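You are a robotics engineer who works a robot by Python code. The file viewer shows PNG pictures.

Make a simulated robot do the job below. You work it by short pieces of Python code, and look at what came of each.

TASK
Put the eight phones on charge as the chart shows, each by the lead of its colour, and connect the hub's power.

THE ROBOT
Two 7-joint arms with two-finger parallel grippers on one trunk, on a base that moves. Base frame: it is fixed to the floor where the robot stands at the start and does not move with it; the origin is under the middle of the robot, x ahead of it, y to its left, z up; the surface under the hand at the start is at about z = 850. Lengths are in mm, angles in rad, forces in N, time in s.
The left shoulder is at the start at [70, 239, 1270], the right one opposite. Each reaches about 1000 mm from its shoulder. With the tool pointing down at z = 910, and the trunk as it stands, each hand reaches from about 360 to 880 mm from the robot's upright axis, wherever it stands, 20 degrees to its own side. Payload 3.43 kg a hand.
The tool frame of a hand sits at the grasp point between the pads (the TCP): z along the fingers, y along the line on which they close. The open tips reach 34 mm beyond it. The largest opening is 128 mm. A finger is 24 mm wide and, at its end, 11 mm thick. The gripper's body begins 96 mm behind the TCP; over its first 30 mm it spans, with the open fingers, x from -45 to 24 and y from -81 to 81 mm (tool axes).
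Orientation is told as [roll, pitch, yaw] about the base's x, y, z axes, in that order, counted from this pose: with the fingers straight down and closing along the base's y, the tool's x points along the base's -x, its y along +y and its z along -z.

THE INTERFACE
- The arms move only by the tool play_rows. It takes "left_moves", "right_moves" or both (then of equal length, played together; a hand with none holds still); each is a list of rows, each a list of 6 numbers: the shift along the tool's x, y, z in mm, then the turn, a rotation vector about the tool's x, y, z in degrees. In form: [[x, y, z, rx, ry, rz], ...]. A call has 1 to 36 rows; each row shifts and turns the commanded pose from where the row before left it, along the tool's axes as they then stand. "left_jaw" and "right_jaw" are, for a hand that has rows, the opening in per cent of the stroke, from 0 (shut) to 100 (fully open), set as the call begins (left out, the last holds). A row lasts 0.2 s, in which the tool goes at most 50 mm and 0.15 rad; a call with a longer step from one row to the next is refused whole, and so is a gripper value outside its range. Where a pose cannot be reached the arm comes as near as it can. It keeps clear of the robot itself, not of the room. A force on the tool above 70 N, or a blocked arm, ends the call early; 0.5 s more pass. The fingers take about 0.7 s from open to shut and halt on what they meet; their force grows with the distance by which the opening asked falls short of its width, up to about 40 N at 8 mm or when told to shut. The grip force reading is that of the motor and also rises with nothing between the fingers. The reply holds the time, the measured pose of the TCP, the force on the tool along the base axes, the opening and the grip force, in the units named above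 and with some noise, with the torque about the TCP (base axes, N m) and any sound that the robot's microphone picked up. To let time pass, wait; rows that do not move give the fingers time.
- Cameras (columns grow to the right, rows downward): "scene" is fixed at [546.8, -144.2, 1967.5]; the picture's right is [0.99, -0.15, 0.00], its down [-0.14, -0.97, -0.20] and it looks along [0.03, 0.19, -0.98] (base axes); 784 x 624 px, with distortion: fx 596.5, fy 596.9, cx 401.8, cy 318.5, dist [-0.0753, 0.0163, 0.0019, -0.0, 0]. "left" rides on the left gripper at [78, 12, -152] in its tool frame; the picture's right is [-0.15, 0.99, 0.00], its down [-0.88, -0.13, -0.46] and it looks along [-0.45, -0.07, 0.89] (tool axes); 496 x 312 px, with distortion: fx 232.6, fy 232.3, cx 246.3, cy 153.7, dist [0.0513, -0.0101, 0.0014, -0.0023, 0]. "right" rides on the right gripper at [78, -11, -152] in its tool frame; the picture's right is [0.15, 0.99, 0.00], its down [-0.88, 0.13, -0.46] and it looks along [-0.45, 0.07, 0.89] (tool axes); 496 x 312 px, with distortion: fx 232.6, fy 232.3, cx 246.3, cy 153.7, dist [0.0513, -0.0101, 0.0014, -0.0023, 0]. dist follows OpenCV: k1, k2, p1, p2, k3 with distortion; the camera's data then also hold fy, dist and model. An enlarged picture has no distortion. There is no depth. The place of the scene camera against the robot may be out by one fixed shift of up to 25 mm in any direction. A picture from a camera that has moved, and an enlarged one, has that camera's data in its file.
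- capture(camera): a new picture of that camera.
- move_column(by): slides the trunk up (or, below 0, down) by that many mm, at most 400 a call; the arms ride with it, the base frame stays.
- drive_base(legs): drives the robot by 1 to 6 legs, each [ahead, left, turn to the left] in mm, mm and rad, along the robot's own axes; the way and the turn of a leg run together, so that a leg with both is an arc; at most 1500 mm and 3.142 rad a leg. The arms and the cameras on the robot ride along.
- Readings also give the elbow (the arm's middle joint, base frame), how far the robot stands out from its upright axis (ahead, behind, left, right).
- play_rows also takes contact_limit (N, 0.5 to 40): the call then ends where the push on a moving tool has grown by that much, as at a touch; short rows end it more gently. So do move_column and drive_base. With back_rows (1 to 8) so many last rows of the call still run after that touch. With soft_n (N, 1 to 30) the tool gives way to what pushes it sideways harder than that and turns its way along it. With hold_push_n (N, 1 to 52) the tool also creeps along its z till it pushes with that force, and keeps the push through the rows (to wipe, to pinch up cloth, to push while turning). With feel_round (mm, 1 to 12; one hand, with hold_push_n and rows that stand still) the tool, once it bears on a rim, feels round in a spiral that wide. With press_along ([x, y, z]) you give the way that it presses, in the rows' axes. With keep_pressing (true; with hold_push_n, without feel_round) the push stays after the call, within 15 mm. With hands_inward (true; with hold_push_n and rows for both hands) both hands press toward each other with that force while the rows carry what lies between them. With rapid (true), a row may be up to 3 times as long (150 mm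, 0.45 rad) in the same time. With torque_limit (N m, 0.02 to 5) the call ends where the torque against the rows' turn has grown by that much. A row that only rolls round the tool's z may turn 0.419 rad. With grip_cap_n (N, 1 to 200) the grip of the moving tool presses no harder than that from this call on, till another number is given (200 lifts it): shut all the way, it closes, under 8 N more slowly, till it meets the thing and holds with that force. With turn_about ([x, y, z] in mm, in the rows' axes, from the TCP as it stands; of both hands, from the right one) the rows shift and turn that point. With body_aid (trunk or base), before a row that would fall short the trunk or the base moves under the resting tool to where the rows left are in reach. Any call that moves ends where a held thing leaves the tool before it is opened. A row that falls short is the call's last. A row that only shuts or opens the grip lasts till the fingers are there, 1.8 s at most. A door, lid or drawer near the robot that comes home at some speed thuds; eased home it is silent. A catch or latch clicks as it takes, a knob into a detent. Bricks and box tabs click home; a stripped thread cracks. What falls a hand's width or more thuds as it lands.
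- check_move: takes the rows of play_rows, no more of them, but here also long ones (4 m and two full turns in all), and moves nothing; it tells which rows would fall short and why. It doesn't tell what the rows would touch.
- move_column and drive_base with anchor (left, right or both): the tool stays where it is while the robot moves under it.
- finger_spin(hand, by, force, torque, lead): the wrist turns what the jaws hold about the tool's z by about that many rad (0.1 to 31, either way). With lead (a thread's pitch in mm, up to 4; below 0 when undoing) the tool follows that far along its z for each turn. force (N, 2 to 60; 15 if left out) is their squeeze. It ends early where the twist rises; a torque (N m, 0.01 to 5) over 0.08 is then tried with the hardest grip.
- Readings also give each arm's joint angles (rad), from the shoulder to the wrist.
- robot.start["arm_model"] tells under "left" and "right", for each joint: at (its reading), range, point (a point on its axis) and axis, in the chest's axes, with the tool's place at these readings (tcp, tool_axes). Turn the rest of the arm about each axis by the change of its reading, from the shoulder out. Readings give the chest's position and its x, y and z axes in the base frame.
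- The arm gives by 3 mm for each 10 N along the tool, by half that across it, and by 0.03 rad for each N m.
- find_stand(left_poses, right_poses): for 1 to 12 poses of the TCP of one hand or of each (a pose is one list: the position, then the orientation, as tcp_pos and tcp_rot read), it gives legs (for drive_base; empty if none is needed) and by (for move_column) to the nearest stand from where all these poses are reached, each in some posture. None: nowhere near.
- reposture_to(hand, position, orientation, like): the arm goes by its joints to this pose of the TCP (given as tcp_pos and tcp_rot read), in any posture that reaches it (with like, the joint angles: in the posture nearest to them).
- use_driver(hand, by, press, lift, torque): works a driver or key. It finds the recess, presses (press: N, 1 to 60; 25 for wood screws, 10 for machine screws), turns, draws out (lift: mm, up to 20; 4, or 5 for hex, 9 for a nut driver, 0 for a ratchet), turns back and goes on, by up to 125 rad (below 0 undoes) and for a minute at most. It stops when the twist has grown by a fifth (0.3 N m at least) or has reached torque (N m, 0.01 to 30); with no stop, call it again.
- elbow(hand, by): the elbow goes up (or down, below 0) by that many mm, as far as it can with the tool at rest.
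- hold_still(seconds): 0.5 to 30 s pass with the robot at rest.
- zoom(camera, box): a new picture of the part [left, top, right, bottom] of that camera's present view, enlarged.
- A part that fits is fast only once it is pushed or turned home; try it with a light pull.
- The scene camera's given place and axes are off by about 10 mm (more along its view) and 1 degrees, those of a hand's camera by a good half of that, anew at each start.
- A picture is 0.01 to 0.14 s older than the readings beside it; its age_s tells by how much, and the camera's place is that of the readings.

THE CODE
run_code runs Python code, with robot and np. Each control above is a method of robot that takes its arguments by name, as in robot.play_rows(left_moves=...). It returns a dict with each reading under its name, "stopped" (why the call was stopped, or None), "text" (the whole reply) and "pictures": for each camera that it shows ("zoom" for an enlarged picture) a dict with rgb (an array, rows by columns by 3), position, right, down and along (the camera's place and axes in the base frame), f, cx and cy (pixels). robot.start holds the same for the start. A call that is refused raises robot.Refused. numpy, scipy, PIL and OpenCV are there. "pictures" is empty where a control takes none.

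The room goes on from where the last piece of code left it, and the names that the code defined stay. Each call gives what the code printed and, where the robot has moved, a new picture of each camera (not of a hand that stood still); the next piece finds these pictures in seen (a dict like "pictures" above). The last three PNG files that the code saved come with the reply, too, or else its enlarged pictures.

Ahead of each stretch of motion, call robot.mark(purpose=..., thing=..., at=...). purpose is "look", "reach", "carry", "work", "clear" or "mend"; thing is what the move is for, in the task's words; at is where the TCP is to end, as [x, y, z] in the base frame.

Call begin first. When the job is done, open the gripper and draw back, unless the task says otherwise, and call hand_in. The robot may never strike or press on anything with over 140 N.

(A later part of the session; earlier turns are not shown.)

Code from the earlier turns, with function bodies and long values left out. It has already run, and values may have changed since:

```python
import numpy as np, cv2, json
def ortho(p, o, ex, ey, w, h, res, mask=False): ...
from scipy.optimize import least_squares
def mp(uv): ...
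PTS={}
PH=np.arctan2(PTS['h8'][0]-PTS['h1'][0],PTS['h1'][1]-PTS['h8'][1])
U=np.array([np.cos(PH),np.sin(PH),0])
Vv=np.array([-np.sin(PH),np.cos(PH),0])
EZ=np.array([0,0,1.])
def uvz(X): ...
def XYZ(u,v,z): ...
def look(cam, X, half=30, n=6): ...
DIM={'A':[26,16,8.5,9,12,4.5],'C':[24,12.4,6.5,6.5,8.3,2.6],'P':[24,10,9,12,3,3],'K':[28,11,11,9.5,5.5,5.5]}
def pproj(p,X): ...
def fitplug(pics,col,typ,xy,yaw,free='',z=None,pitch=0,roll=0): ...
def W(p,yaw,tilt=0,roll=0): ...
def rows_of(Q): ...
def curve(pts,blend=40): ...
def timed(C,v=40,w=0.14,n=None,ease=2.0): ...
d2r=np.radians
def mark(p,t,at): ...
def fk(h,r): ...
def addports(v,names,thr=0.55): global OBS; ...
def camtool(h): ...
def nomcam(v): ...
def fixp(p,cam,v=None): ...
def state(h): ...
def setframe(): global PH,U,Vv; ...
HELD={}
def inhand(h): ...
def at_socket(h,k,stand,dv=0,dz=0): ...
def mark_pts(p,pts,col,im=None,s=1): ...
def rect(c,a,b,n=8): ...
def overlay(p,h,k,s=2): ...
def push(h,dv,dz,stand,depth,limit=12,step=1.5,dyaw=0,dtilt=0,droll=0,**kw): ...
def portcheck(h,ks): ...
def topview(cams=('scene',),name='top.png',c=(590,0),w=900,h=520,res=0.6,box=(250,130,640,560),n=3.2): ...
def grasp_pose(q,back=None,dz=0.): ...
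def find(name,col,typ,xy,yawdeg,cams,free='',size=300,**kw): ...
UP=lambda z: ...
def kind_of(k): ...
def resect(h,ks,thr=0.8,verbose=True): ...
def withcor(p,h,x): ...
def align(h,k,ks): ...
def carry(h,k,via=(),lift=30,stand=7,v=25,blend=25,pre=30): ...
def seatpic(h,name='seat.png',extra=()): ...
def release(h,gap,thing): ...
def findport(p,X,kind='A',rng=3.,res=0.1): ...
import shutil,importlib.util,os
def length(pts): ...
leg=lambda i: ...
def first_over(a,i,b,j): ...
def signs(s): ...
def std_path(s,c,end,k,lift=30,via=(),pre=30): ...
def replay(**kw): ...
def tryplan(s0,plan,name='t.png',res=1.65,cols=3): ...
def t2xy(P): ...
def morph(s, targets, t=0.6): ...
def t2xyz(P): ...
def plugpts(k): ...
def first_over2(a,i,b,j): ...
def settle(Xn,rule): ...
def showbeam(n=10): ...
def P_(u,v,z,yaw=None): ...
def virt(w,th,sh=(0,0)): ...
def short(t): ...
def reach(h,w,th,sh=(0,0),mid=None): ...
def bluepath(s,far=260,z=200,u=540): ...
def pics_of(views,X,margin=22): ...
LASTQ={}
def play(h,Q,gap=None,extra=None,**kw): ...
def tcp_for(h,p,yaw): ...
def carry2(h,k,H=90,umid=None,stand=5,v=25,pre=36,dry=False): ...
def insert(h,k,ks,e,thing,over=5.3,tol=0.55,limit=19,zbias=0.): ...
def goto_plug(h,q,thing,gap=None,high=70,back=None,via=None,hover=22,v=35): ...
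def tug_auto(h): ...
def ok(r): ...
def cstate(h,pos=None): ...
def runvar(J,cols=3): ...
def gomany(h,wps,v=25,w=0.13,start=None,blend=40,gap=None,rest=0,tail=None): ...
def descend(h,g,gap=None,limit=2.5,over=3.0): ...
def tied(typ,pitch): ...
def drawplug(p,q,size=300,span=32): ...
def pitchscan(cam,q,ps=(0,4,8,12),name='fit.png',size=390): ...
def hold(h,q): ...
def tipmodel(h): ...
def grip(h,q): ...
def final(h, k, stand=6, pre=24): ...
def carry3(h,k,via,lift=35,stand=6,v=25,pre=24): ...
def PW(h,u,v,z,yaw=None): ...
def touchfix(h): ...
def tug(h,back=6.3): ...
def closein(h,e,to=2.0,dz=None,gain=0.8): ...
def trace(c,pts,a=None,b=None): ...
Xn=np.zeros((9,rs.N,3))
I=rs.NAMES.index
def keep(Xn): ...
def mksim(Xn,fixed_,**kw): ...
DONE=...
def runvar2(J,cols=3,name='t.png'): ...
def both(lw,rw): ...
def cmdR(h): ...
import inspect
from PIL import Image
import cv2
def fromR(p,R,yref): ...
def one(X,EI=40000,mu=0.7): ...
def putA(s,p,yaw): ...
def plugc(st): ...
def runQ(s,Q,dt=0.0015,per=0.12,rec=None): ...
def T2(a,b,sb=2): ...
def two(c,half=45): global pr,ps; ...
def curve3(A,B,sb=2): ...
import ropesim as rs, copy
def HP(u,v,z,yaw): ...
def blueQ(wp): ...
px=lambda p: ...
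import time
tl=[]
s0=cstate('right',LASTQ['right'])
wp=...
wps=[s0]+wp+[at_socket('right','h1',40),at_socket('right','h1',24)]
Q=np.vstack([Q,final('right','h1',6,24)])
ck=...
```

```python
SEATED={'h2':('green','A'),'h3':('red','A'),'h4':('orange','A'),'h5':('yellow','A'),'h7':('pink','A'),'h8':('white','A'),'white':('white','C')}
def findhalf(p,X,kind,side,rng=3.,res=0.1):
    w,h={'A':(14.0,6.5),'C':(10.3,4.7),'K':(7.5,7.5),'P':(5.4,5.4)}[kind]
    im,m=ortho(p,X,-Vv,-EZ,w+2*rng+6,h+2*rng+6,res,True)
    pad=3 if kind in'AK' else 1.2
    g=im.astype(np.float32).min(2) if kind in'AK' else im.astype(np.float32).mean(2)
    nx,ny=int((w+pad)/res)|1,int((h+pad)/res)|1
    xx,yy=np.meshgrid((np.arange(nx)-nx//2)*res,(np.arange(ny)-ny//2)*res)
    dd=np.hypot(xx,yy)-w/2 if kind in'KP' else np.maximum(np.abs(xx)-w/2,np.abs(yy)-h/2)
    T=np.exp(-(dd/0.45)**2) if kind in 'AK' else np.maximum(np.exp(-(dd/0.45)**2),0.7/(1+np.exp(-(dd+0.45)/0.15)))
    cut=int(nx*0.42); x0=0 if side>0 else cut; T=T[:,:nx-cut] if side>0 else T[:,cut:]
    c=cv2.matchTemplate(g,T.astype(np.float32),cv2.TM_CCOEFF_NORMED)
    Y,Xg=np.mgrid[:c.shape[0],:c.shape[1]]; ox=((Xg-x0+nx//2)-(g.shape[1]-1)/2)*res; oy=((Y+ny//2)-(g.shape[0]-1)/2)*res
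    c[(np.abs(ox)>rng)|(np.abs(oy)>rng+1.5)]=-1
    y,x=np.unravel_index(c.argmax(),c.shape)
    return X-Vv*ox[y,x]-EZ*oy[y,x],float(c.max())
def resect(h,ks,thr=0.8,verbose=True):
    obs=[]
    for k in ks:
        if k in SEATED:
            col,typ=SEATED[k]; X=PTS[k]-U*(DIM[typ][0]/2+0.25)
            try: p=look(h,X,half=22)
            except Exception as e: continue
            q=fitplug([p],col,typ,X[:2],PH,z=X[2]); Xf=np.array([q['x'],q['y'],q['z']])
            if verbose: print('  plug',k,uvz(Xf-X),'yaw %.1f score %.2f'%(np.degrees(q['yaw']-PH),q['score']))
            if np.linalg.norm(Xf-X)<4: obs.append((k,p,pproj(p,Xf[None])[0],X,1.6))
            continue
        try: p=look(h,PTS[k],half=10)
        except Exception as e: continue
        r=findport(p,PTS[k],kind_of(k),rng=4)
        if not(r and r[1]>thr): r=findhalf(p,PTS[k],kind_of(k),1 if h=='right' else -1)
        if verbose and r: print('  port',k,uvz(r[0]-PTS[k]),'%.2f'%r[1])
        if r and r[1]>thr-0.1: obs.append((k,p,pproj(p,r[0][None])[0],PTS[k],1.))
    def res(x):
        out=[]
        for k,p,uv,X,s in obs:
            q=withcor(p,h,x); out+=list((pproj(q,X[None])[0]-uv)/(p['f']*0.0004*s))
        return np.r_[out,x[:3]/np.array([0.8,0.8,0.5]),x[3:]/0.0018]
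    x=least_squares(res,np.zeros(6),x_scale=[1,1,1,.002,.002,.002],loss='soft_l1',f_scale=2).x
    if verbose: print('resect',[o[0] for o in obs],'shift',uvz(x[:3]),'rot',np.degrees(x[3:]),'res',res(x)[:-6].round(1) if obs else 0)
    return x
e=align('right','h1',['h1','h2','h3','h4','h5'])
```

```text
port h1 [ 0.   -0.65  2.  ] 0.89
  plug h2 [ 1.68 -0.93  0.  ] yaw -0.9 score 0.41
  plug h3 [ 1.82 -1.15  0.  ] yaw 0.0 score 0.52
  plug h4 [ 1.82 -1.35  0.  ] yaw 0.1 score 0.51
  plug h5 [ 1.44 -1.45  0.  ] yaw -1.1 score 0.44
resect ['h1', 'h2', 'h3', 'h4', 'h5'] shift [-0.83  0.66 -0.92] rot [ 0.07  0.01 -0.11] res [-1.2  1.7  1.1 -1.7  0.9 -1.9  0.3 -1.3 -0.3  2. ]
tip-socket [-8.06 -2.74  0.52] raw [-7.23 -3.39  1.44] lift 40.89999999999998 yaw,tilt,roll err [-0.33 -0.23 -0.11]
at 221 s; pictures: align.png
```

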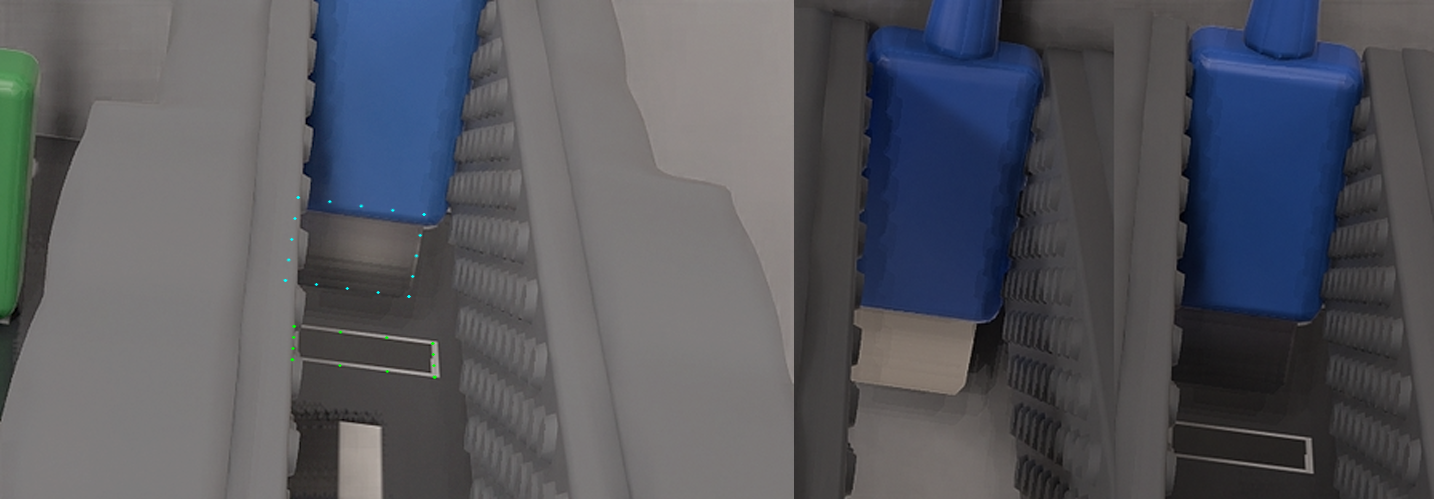

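```python
def resect(h,ks,thr=0.8,verbose=True):
    obs=[]
    for k in ks:
        if k in SEATED:
            col,typ=SEATED[k]; X=PTS[k]-U*(DIM[typ][0]/2-0.3)
            try: p=look(h,X,half=22)
            except Exception as e: continue
            q=fitplug([p],col,typ,X[:2],PH,z=X[2]); Xf=np.array([q['x'],q['y'],q['z']])
            if verbose: print('  plug',k,uvz(Xf-X),'yaw %.1f score %.2f'%(np.degrees(q['yaw']-PH),q['score']))
            if np.linalg.norm(Xf-X)<4 and abs(q['yaw']-PH)<0.06: obs.append((k,p,pproj(p,Xf[None])[0],X,1.8))
            continue
        try: p=look(h,PTS[k],half=10)
        except Exception as e: continue
        r=findport(p,PTS[k],kind_of(k),rng=4)
        if not(r and r[1]>thr): r=findhalf(p,PTS[k],kind_of(k),1 if h=='right' else -1)
        if verbose and r: print('  port',k,uvz(r[0]-PTS[k]),'%.2f'%r[1])
        if r and r[1]>thr-0.05: obs.append((k,p,pproj(p,r[0][None])[0],PTS[k],1.))
    def res(x):
        out=[]
        for k,p,uv,X,s in obs:
            q=withcor(p,h,x); out+=list((pproj(q,X[None])[0]-uv)/(p['f']*0.0004*s))
        return np.r_[out,x[:3]/np.array([0.8,0.8,0.5]),x[3:]/0.0018]
    x=least_squares(res,np.zeros(6),x_scale=[1,1,1,.002,.002,.002],loss='soft_l1',f_scale=2).x
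    if verbose: print('resect',[o[0] for o in obs],'shift',uvz(x[:3]),'rot',np.degrees(x[3:]),'res',res(x)[:-6].round(1) if obs else 0)
    return x
ks=['h1','h2','h3','h4','h5']
e=align('right','h1',ks)
r=insert('right','h1',ks,e,'blue lead into port 1',over=6)
if ok(r): tug_auto('right')
```

```text
port h1 [ 0.   -0.65  2.  ] 0.89
  plug h2 [ 1.14 -0.95  0.  ] yaw -0.7 score 0.42
  plug h3 [ 1.27 -1.16  0.  ] yaw 0.0 score 0.52
  plug h4 [ 1.25 -1.32  0.  ] yaw 0.3 score 0.50
  plug h5 [ 0.88 -1.46  0.  ] yaw -1.0 score 0.44
resect ['h1', 'h2', 'h3', 'h4', 'h5'] shift [-0.55  0.64 -1.08] rot [0.01 0.01 0.01] res [-0.9  0.1  1.  -0.   0.8 -0.8  0.1 -0.9 -0.2  1.3]
tip-socket [-7.78 -2.75  0.35] raw [-7.23 -3.39  1.44] lift 40.89999999999998 yaw,tilt,roll err [-0.33 -0.23 -0.11]
t 221.6 stop None | pos [648.2, 282.7, 922.6] rot [0.0, 0.002, 0.222] F [0.1, -0.4, -0.8] M [0.01, 0.01, 0.03] gap 14.8 grip 40.3 | right joints allow a turn about the tool's z of: [5.236, -0.873]
   err [-1.24  1.82 -0.92] [0.   0.   0.11]
  port h1 [-0.    1.15  1.4 ] 0.76
  plug h2 [0.78 1.17 0.  ] yaw -1.0 score 0.37
  plug h3 [0.89 1.11 0.  ] yaw -0.0 score 0.51
  plug h4 [0.84 1.28 0.  ] yaw 0.2 score 0.51
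  plug h5 [0.51 1.54 0.  ] yaw -1.2 score 0.43
resect ['h1', 'h2', 'h3', 'h4', 'h5'] shift [-0.79 -1.16 -0.  ] rot [-0.08 -0.01 -0.01] res [-0.5  0.1  0.4  0.   0.9 -0.7  0.1 -0.7 -0.7  1.1]
tip-socket [-3.34 -0.29  0.23] raw [-2.55  0.92  0.24] lift 39.700000000000045 yaw,tilt,roll err [-0.33 -0.23  0.  ]
t 224.9 stop None | pos [660.5, 285.2, 922.2] rot [-0.004, 0.018, 0.223] F [-14.0, -4.3, 1.8] M [-0.13, 0.43, 0.03] gap 14.8 grip 40.0 | right joints allow a turn about the tool's z of: [5.236, -0.873] / heard: snap
   err [-5.5  -1.93 -0.17] [ 0.06 -0.92 -0.23]
   moved [12.55 -0.34 -0.4 ] F [-14.61  -1.03   1.8 ]
t 226.7 stop None | pos [659.9, 283.7, 922.6] rot [-0.002, -0.002, 0.224] F [2.6, -1.4, -1.8] M [0.0, -0.02, 0.03] gap 14.8 grip 40.3 | right joints allow a turn about the tool's z of: [5.236, -0.873] / right_mean force: [0.63, -1.04, -0.3]
   err [7.19 0.31 0.4 ] [0.06 1.15 0.11]
   moved [-0.92 -1.33  0.4 ] pull [ 0.38 -1.16 -0.3 ]
at 227 s; pictures: scene, right, align.png, seat.png
```

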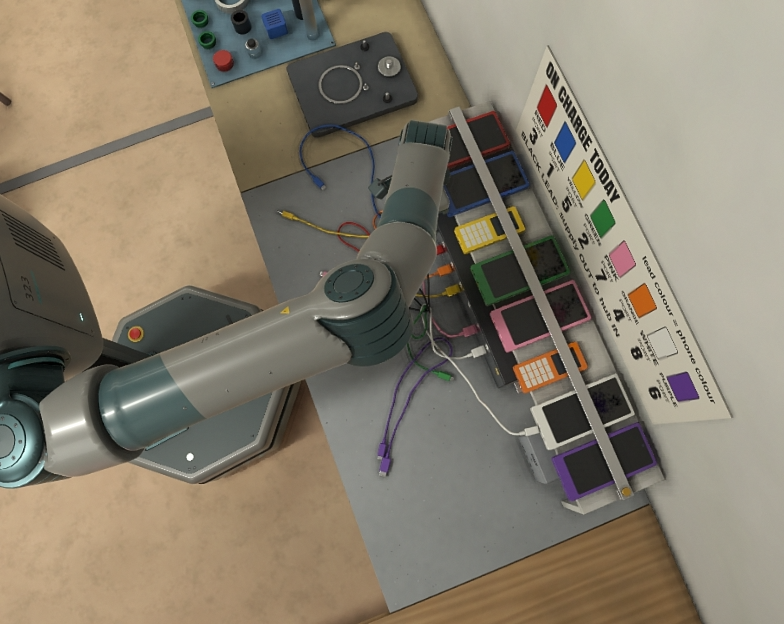

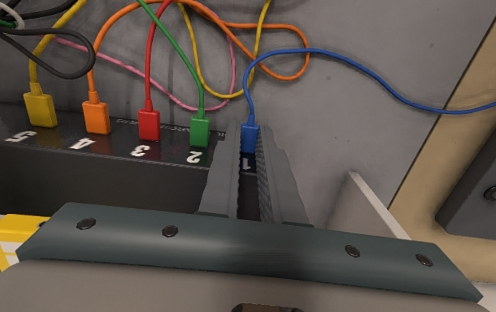

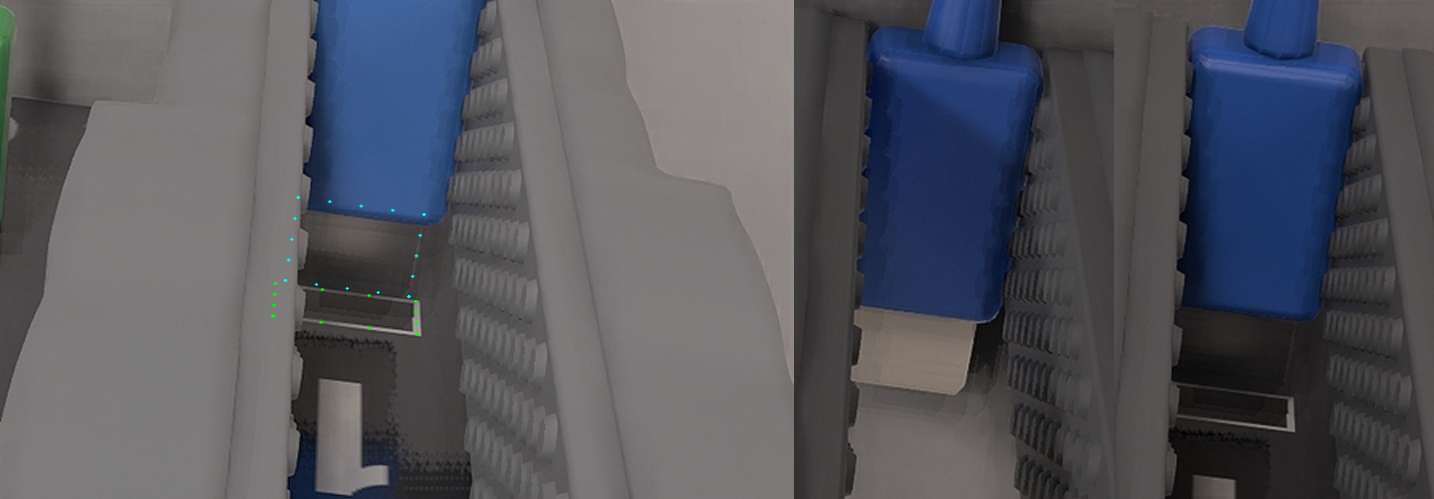

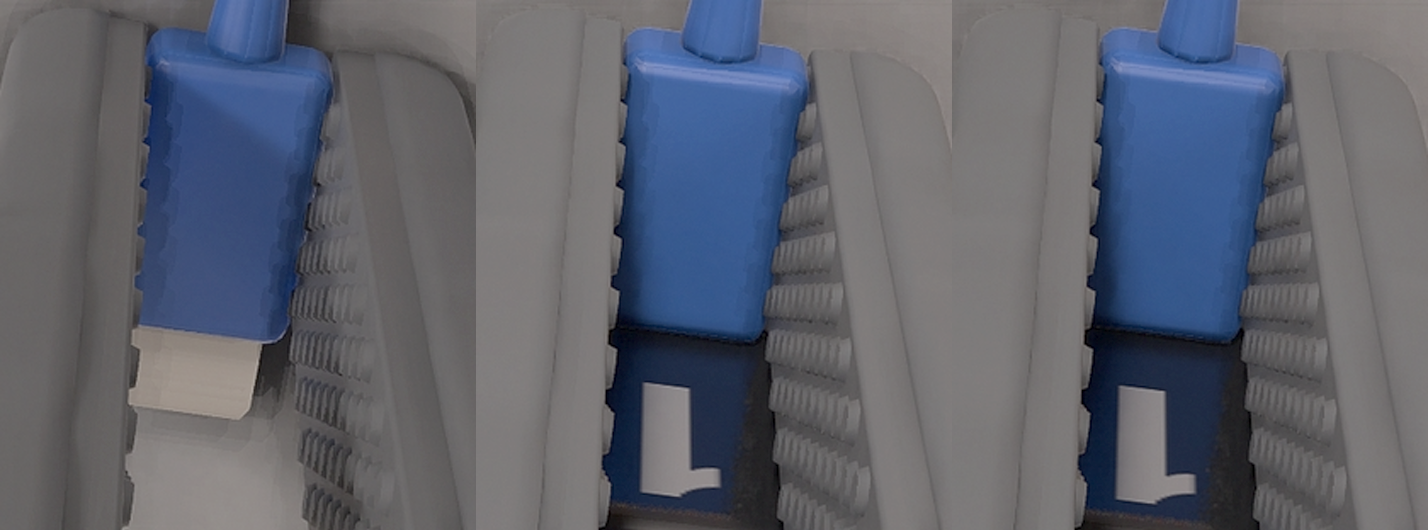

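```python
SEATED['h1']=('blue','A')
q=find('blueS','blue','C',(467,394),-60,['scene'])
g=grasp_pose(q); print(g, uvz(g[:3]))
release('right',26,'blue lead')
r=goto_plug('right',q,'blue lead, phone plug',gap=24,high=70)
if r is not None:
    q=find('blueS','blue','C',(q['x'],q['y']),np.degrees(q['yaw']),['right'],size=400)
    out,ims=pitchscan('right',q,ps=(0,4,8),name='fit.png')
```

```text
blueS x 466.92 y 396.01 z 852.02 yaw -55.45 pitch 0.00 roll 0.00 L 23.70 W 12.30 T 6.80 score 0.44
[465.13 398.6  884.5   -0.97   0.     0.  ] [543.12 283.29 884.5 ]
t 227.6 stop None | pos [661.1, 284.9, 923.5] rot [-0.005, 0.0, 0.222] F [0.4, 0.3, 0.0] M [0.04, -0.01, -0.02] gap 25.4 grip 0.0 | right joints allow a turn about the tool's z of: [5.236, -0.873]
t 231.2 stop None | pos [463.7, 400.1, 903.3] rot [0.002, -0.003, -0.965] F [0.6, -0.2, 0.9] M [-0.01, -0.03, 0.03] gap 23.9 grip 0.0 | right joints allow a turn about the tool's z of: [3.665, -2.618]
   err [-1.43  1.5  -3.2 ] [0.16 0.17 0.11]
blueS x 469.20 y 394.34 z 852.02 yaw -55.47 pitch 0.00 roll 0.00 L 23.70 W 12.30 T 6.80 score 0.50
0 x 469.19 y 394.34 z 852.02 yaw -55.47 pitch 0.00 roll 0.00 L 23.70 W 12.30 T 6.80 score 0.50
4 x 469.03 y 394.47 z 852.76 yaw -55.27 pitch 4.00 roll 0.00 L 23.70 W 12.30 T 6.80 score 0.50
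8 x 468.92 y 394.55 z 853.47 yaw -55.01 pitch 8.00 roll 0.00 L 23.70 W 12.30 T 6.80 score 0.47
at 231 s; pictures: scene, right, fit.png
```

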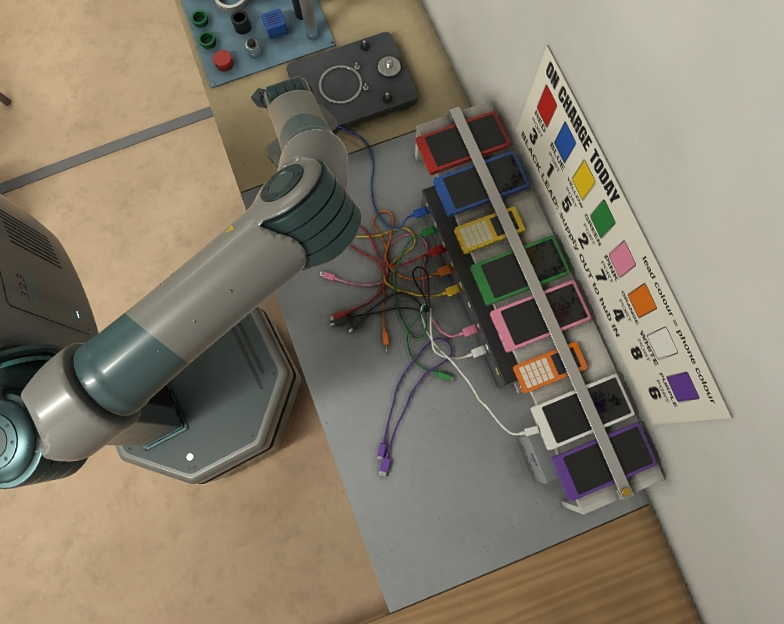

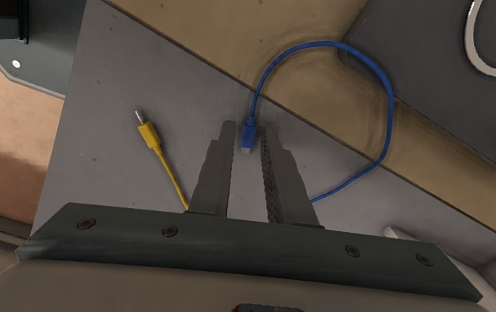

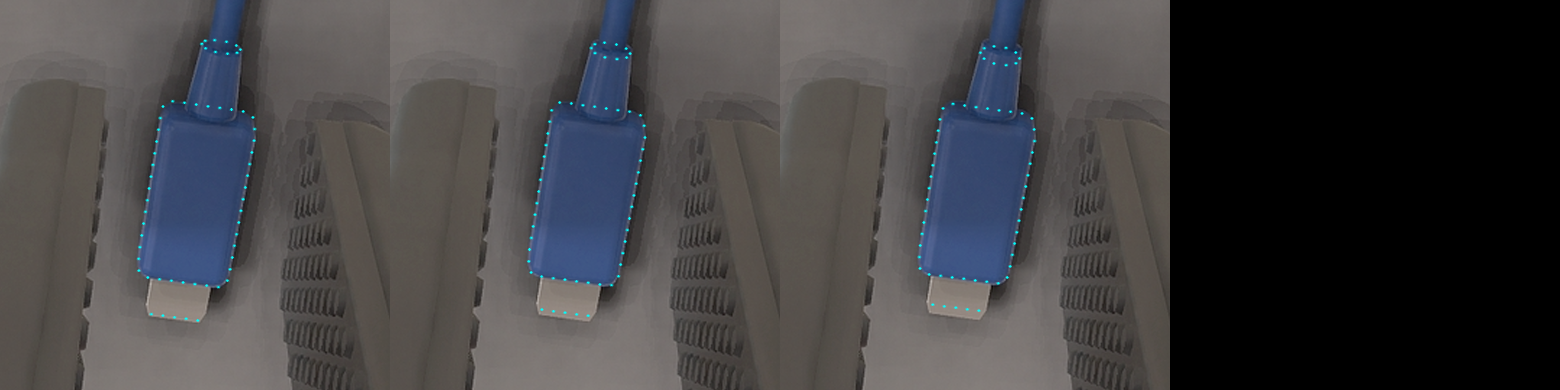

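```python
q=out[0]; g=grasp_pose(q)
r=descend('right',g,gap=21); touched=r['stopped'] is not None
grip('right',q)
if touched: touchfix('right')
print(HELD['right']['c'],HELD['right']['z0'])
```

```text
t 233.8 stop None | pos [466.8, 396.2, 884.7] rot [0.002, -0.004, -0.965] F [-0.6, 1.5, 1.5] M [0.03, 0.05, -0.01] gap 20.7 grip 0.1 | right joints allow a turn about the tool's z of: [3.491, -2.618]
   err [-0.61 -0.74  2.9 ] [0.18 0.23 0.11]
before grip x 468.21 y 394.35 z 852.02 yaw -55.44 pitch 0.00 roll 0.00 L 23.70 W 12.30 T 6.80 score 0.51 in tool [-2.19  0.04 32.69]
t 234.3 stop None | pos [467.8, 395.2, 883.7] rot [0.001, -0.001, -0.966] F [-1.0, 0.4, 0.8] M [-0.01, 0.04, 0.0] gap 11.0 grip 40.0 | right joints allow a turn about the tool's z of: [3.491, -2.618] / right_mean force: [-0.25, 0.3, 0.93]
[-2.19 -0.1  32.69] 884.7
at 234 s; pictures: scene, right, fit.png
```

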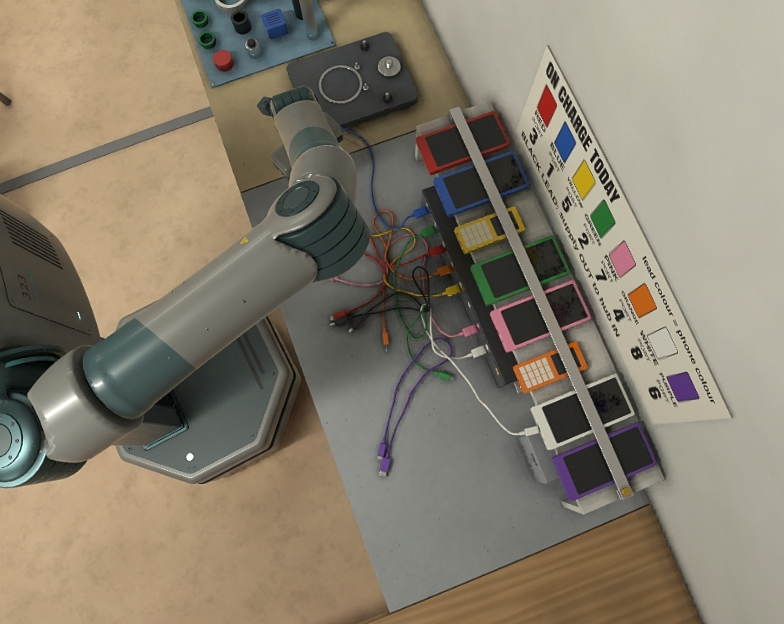

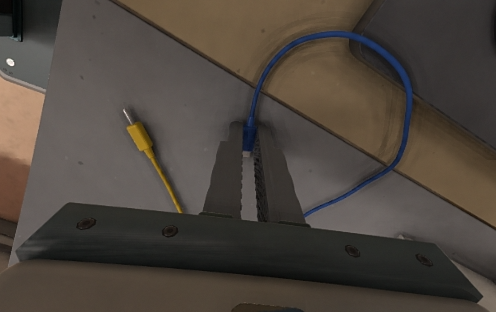

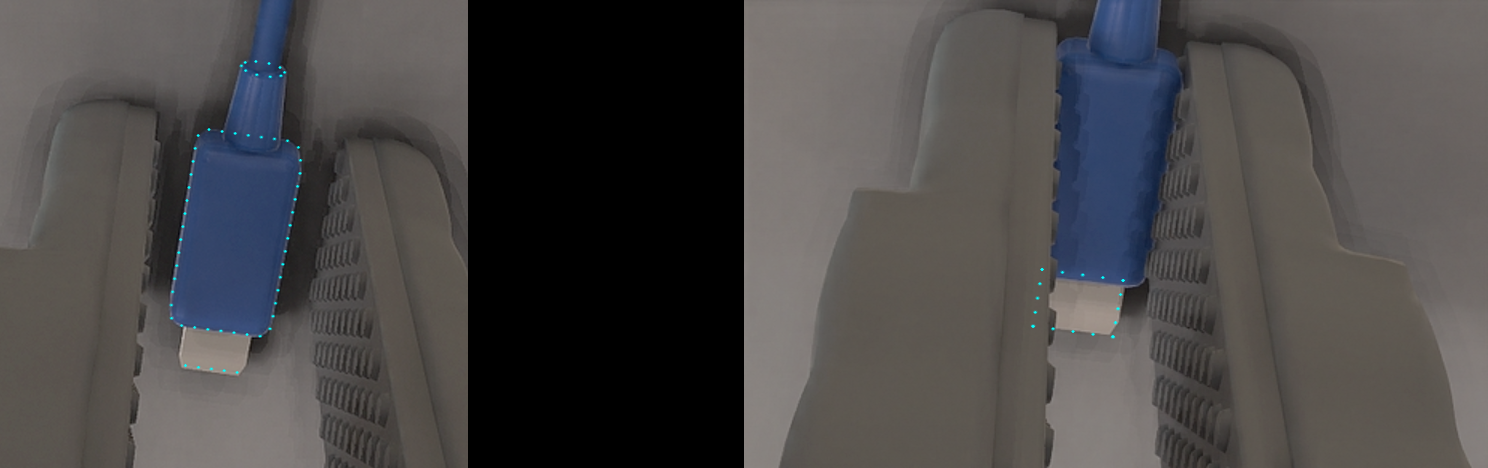

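```python
mark('carry','blue lead, phone plug',at_socket('right','blue',6))
r=carry3('right','blue',[PW('right',590,200,125,-20)],lift=45)
ks=['blue','red','yellow','green']
if r is not None: e=align('right','blue',ks)
```

```text
t 238.6 stop None | pos [665.5, 265.4, 1015.0] rot [-0.003, -0.009, 0.224] F [0.2, 0.5, 0.0] M [0.01, 0.01, -0.01] gap 11.0 grip 40.1 | right joints allow a turn about the tool's z of: [5.236, -0.873]
   err [-0.84  0.1   2.47] [-0.21  0.29 -0.17]
  port blue [0.   0.7  0.55] 0.77
  port red [-0.    0.4   0.75] 0.93
  port yellow [-0.   0.9  0.4] 0.97
  port green [0.   1.2  0.45] 0.88
resect ['blue', 'red', 'yellow', 'green'] shift [-0.31 -0.71 -0.03] rot [-0.04 -0.01  0.01] res [-0.1  0.2  0.  -0.4  0.1  0.5 -0.1 -0.4]
tip-socket [-6.94 -0.62  2.55] raw [-6.63  0.11  2.58] lift 130.29999999999995 yaw,tilt,roll err [-0.21  0.29 -0.17]
at 239 s; pictures: scene, right, align.png
```

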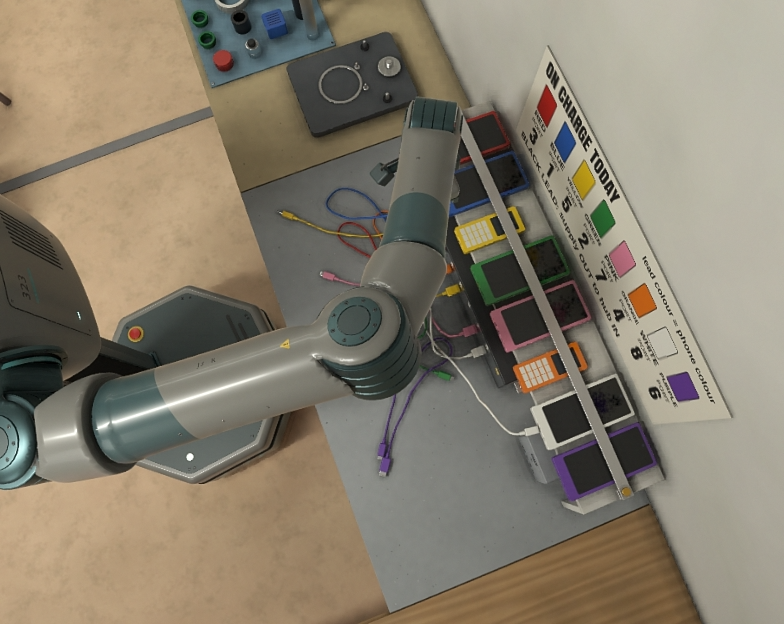

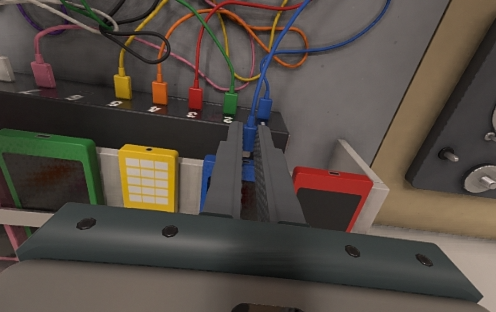

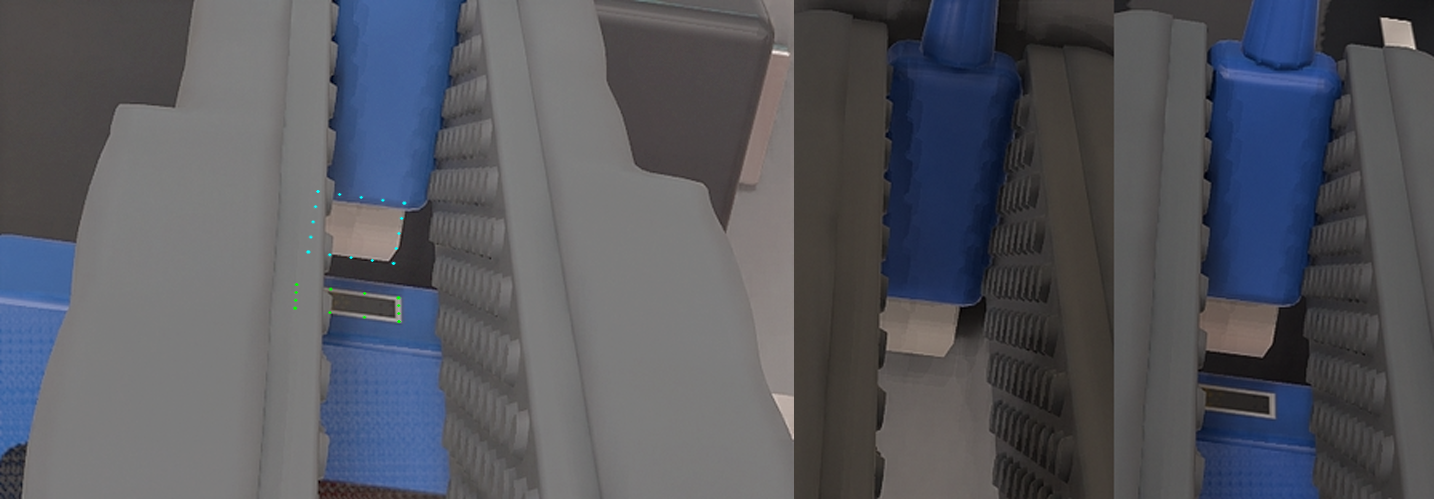

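```python
r=insert('right','blue',ks,e,'blue lead into the blue phone',over=5)
if ok(r): tug_auto('right')
```

```text
t 239.5 stop None | pos [670.6, 265.8, 1013.0] rot [-0.003, -0.009, 0.224] F [0.8, 1.0, -1.0] M [-0.05, 0.01, 0.0] gap 11.0 grip 39.8 | right joints allow a turn about the tool's z of: [5.236, -0.873]
   err [ 0.69 -1.13  0.04] [0. 0. 0.]
  port blue [ 0.   -0.9   2.35] 0.69
  port red [ 0.   -1.9   2.65] 0.91
  port yellow [0.  0.2 2.4] 0.96
  port green [-0.    1.3   2.45] 0.86
resect ['red', 'yellow', 'green'] shift [-1.26  0.66 -0.25] rot [-0.03  0.01  0.01] res [-0.  -0.3  0.2  0.4 -0.1 -0.3]
tip-socket [-2.84 -0.    0.32] raw [-1.57 -0.65  0.58] lift 128.29999999999995 yaw,tilt,roll err [-0.21  0.29 -0.17]
t 242.3 stop None | pos [681.5, 268.6, 1012.3] rot [-0.001, 0.012, 0.229] F [-12.9, -2.8, -1.5] M [-0.07, 0.43, 0.02] gap 11.0 grip 40.0 | right joints allow a turn about the tool's z of: [5.411, -0.873] / heard: snap
   err [-3.16 -0.46 -0.38] [ 0.29 -1.2   0.11]
   moved [11.25  0.27 -0.7 ] F [-13.2    0.18  -1.5 ]
t 243.6 stop None | pos [680.7, 268.8, 1011.1] rot [0.003, -0.012, 0.229] F [3.3, 2.9, -1.3] M [0.05, -0.04, 0.05] gap 11.0 grip 40.8 | right joints allow a turn about the tool's z of: [5.236, -0.873] / right_mean force: [2.69, 2.84, -0.9]
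   err [ 6.95  2.   -1.2 ] [0.   1.38 0.23]
   moved [-0.73  0.38 -1.2 ] pull [ 3.26  2.16 -0.9 ]
at 244 s; pictures: scene, right, align.png, seat.png
```

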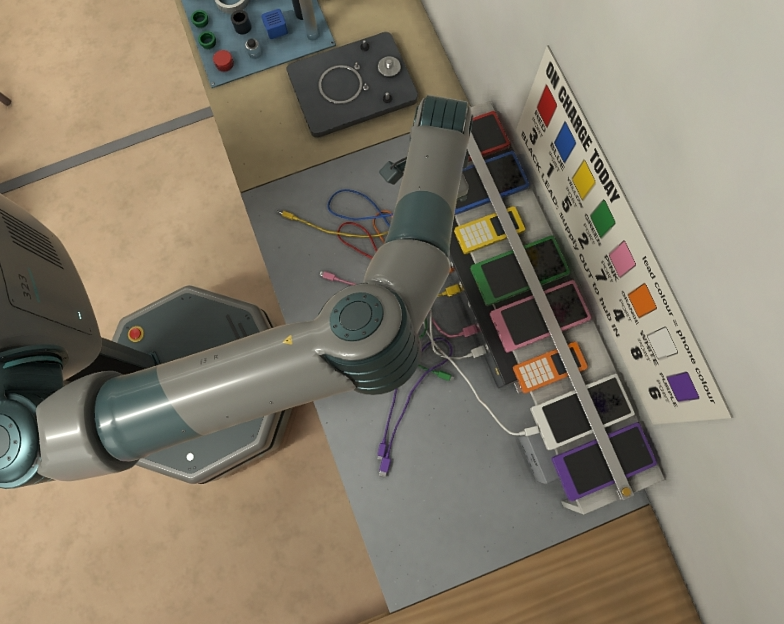

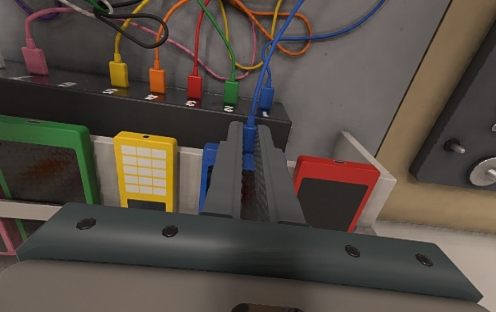

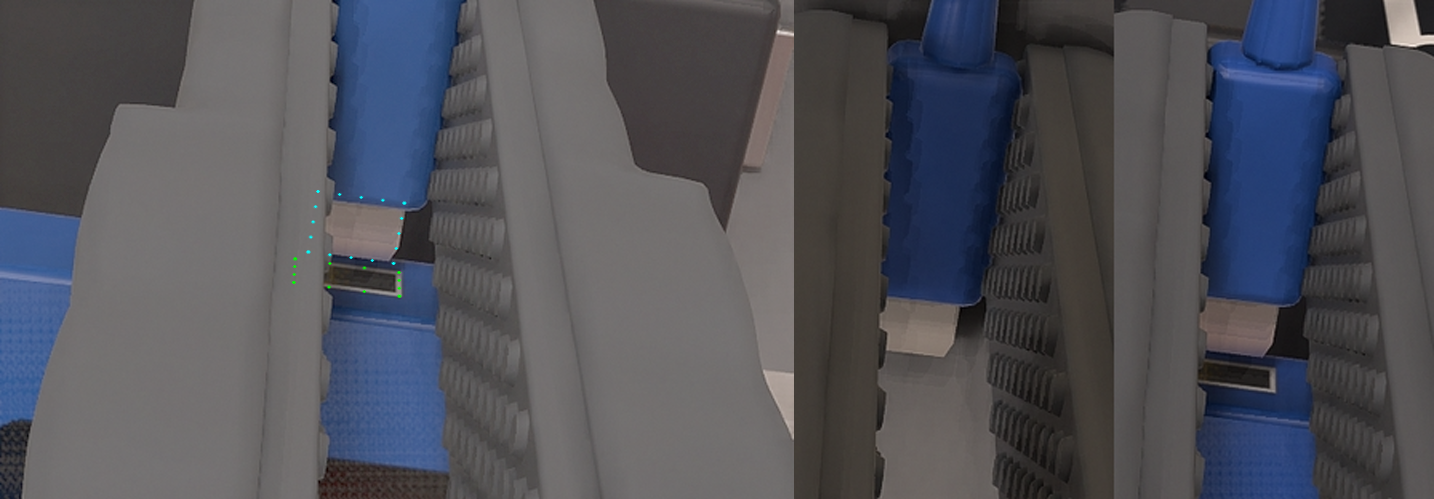

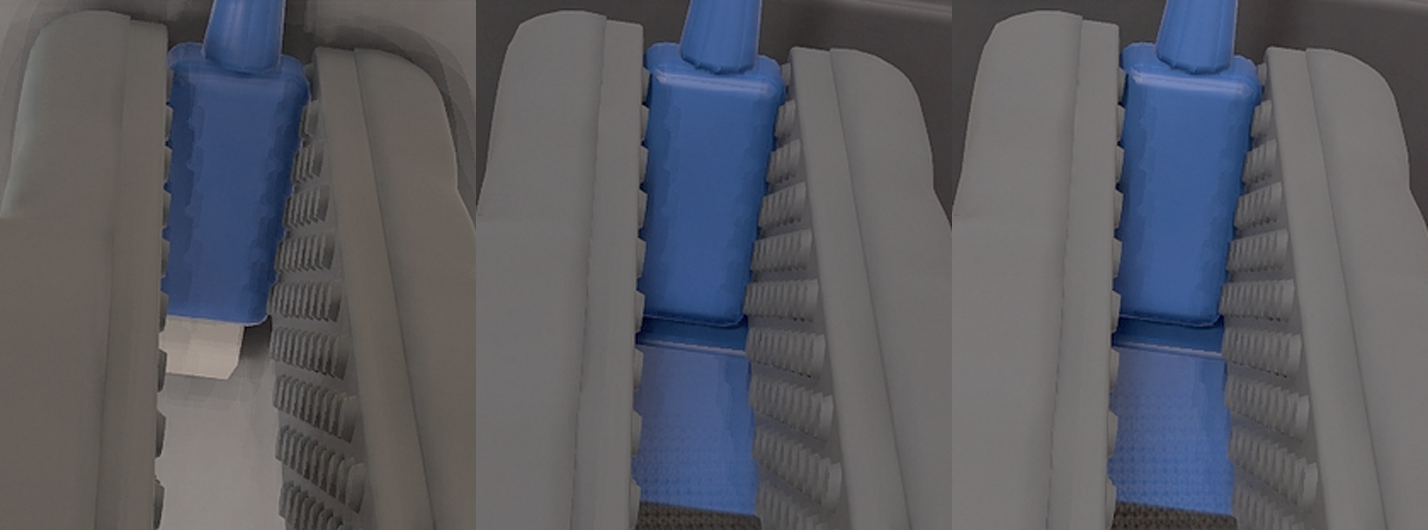

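```python
SEATED['blue']=('blue','C')
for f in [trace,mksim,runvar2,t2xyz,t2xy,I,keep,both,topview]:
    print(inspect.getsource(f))
import ropesim as rs
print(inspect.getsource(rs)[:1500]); print(DONE); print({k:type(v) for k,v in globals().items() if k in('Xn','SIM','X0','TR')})
import os; print(os.cpu_count())
```

```text
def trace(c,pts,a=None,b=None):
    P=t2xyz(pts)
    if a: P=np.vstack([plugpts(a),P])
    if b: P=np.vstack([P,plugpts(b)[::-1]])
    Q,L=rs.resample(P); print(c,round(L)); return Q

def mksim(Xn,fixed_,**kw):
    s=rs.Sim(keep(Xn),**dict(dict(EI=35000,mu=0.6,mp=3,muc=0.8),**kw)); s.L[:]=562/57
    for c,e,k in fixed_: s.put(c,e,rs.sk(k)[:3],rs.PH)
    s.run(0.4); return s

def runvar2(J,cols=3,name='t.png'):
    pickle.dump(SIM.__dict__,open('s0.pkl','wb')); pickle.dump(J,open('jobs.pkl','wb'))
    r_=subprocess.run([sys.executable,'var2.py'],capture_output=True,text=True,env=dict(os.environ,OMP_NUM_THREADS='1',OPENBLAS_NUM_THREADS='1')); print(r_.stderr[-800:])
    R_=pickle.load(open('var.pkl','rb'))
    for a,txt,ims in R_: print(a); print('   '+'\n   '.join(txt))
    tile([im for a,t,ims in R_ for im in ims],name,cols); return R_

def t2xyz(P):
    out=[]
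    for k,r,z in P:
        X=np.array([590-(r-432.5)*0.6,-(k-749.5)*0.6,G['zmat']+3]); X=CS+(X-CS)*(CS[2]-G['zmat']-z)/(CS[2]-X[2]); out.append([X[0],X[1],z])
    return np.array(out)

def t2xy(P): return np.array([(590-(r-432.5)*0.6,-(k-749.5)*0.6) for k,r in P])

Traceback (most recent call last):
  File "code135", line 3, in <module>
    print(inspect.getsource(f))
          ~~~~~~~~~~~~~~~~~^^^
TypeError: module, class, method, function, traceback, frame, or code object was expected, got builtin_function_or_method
at 244 s; pictures: none, as the robot has not moved
```

```python
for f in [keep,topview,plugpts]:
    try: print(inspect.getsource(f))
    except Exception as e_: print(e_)
import ropesim as rs
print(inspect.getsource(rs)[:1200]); print(DONE); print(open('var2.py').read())
import os; print(os.cpu_count())
print({k:np.round(np.array(v)[[0,-1]]).tolist() for k,v in Xn.items()} if isinstance(Xn,dict) else type(Xn))
```

```text
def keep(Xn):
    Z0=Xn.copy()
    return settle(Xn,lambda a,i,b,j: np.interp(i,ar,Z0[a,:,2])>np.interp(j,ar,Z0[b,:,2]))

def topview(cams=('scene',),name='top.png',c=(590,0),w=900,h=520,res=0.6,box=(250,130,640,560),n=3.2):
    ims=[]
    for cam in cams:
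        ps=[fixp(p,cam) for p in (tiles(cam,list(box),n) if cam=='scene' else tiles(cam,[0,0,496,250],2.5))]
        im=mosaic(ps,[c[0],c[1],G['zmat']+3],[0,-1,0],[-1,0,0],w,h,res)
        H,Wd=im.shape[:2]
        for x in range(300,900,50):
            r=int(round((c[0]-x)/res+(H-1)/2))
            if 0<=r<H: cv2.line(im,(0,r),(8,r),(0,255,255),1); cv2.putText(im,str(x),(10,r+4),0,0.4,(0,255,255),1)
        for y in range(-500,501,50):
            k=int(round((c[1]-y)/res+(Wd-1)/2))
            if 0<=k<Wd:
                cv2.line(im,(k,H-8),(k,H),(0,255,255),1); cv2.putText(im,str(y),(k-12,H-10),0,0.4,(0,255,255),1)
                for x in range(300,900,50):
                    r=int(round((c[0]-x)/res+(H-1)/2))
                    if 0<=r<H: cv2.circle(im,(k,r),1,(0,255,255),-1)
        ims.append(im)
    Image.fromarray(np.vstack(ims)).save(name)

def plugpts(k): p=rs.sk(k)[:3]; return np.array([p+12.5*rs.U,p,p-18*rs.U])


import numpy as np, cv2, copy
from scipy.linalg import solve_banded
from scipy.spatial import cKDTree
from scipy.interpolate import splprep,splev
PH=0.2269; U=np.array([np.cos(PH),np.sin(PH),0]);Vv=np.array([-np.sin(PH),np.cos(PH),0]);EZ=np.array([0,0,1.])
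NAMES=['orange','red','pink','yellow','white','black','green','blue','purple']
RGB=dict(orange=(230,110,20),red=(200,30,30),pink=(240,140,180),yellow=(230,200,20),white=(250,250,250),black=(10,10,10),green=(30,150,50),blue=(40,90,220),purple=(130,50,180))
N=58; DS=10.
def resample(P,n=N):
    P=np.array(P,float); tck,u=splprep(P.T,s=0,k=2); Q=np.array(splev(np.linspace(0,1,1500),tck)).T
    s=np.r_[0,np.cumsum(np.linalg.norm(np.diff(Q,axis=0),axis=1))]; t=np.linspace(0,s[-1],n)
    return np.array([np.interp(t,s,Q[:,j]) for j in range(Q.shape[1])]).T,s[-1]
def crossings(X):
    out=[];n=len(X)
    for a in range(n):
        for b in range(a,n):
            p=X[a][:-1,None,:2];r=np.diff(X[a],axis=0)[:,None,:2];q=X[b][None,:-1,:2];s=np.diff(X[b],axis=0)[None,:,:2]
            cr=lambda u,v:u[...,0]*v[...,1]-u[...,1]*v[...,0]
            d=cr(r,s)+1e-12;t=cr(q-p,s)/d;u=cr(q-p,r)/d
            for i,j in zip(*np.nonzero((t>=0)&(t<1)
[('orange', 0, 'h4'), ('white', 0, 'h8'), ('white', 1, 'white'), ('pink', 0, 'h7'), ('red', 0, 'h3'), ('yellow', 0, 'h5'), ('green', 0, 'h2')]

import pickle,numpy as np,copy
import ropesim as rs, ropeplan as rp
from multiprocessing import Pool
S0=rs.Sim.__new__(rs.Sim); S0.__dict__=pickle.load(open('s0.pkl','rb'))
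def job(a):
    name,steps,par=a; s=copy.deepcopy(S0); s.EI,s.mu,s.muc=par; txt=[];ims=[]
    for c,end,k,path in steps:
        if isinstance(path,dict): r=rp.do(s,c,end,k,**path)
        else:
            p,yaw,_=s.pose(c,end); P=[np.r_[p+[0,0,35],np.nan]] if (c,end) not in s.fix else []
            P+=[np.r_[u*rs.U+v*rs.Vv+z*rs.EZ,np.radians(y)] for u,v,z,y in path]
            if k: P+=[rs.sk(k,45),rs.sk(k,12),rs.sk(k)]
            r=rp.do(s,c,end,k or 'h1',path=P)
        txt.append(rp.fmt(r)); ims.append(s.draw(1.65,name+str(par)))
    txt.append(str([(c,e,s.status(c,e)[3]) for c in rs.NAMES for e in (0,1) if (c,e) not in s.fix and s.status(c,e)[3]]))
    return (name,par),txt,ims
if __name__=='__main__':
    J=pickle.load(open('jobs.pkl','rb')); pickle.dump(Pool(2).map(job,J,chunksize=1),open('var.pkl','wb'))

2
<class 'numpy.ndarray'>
at 244 s; pictures: none, as the robot has not moved
```

```python
q=find('purpleA','purple','A',(524,-181),-108,['scene'],size=500)
release('right',22,'blue lead')
g=grasp_pose(q); print(g)
r=goto_plug('right',q,'purple lead, hub plug',gap=26,high=75,via=[W(XYZ(570,-90,0)*[1,1,0]+[0,0,1045],d2r(-55))])
if r is not None:
    q=find('purpleA','purple','A',(q['x'],q['y']),np.degrees(q['yaw']),['right'],size=400)
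    out,ims=pitchscan('right',q,ps=(0,4,8),name='fit.png')
    topview()
```

```text
purpleA x 526.40 y -180.49 z 852.62 yaw -111.90 pitch 0.00 roll 0.00 L 26.00 W 16.00 T 8.00 score 0.41
t 245.2 stop None | pos [678.1, 267.0, 1011.3] rot [0.001, -0.012, 0.23] F [0.2, -0.1, -0.4] M [-0.01, 0.0, -0.01] gap 22.3 grip 0.0 | right joints allow a turn about the tool's z of: [5.236, -0.873]
[ 527.15 -178.64  884.5    -1.95    0.      0.  ]
t 250.5 stop None | pos [525.8, -178.8, 908.0] rot [-0.001, -0.005, -1.95] F [0.5, -0.1, 0.8] M [0.03, 0.0, -0.02] gap 26.3 grip 0.1 | right joints allow a turn about the tool's z of: [2.967, -2.793]
   err [-1.35 -0.16  1.5 ] [ 0.17  0.29 -0.06]
purpleA x 524.54 y -181.26 z 852.62 yaw -111.49 pitch 0.00 roll 0.00 L 26.00 W 16.00 T 8.00 score 0.38
0 x 524.67 y -181.29 z 852.62 yaw -112.30 pitch 0.00 roll 0.00 L 26.00 W 16.00 T 8.00 score 0.38
4 x 524.75 y -181.13 z 853.44 yaw -112.43 pitch 4.00 roll 0.00 L 26.00 W 16.00 T 8.00 score 0.38
8 x 524.79 y -180.99 z 854.23 yaw -112.25 pitch 8.00 roll 0.00 L 26.00 W 16.00 T 8.00 score 0.38
at 250 s; pictures: scene, right, fit.png, top.png
```

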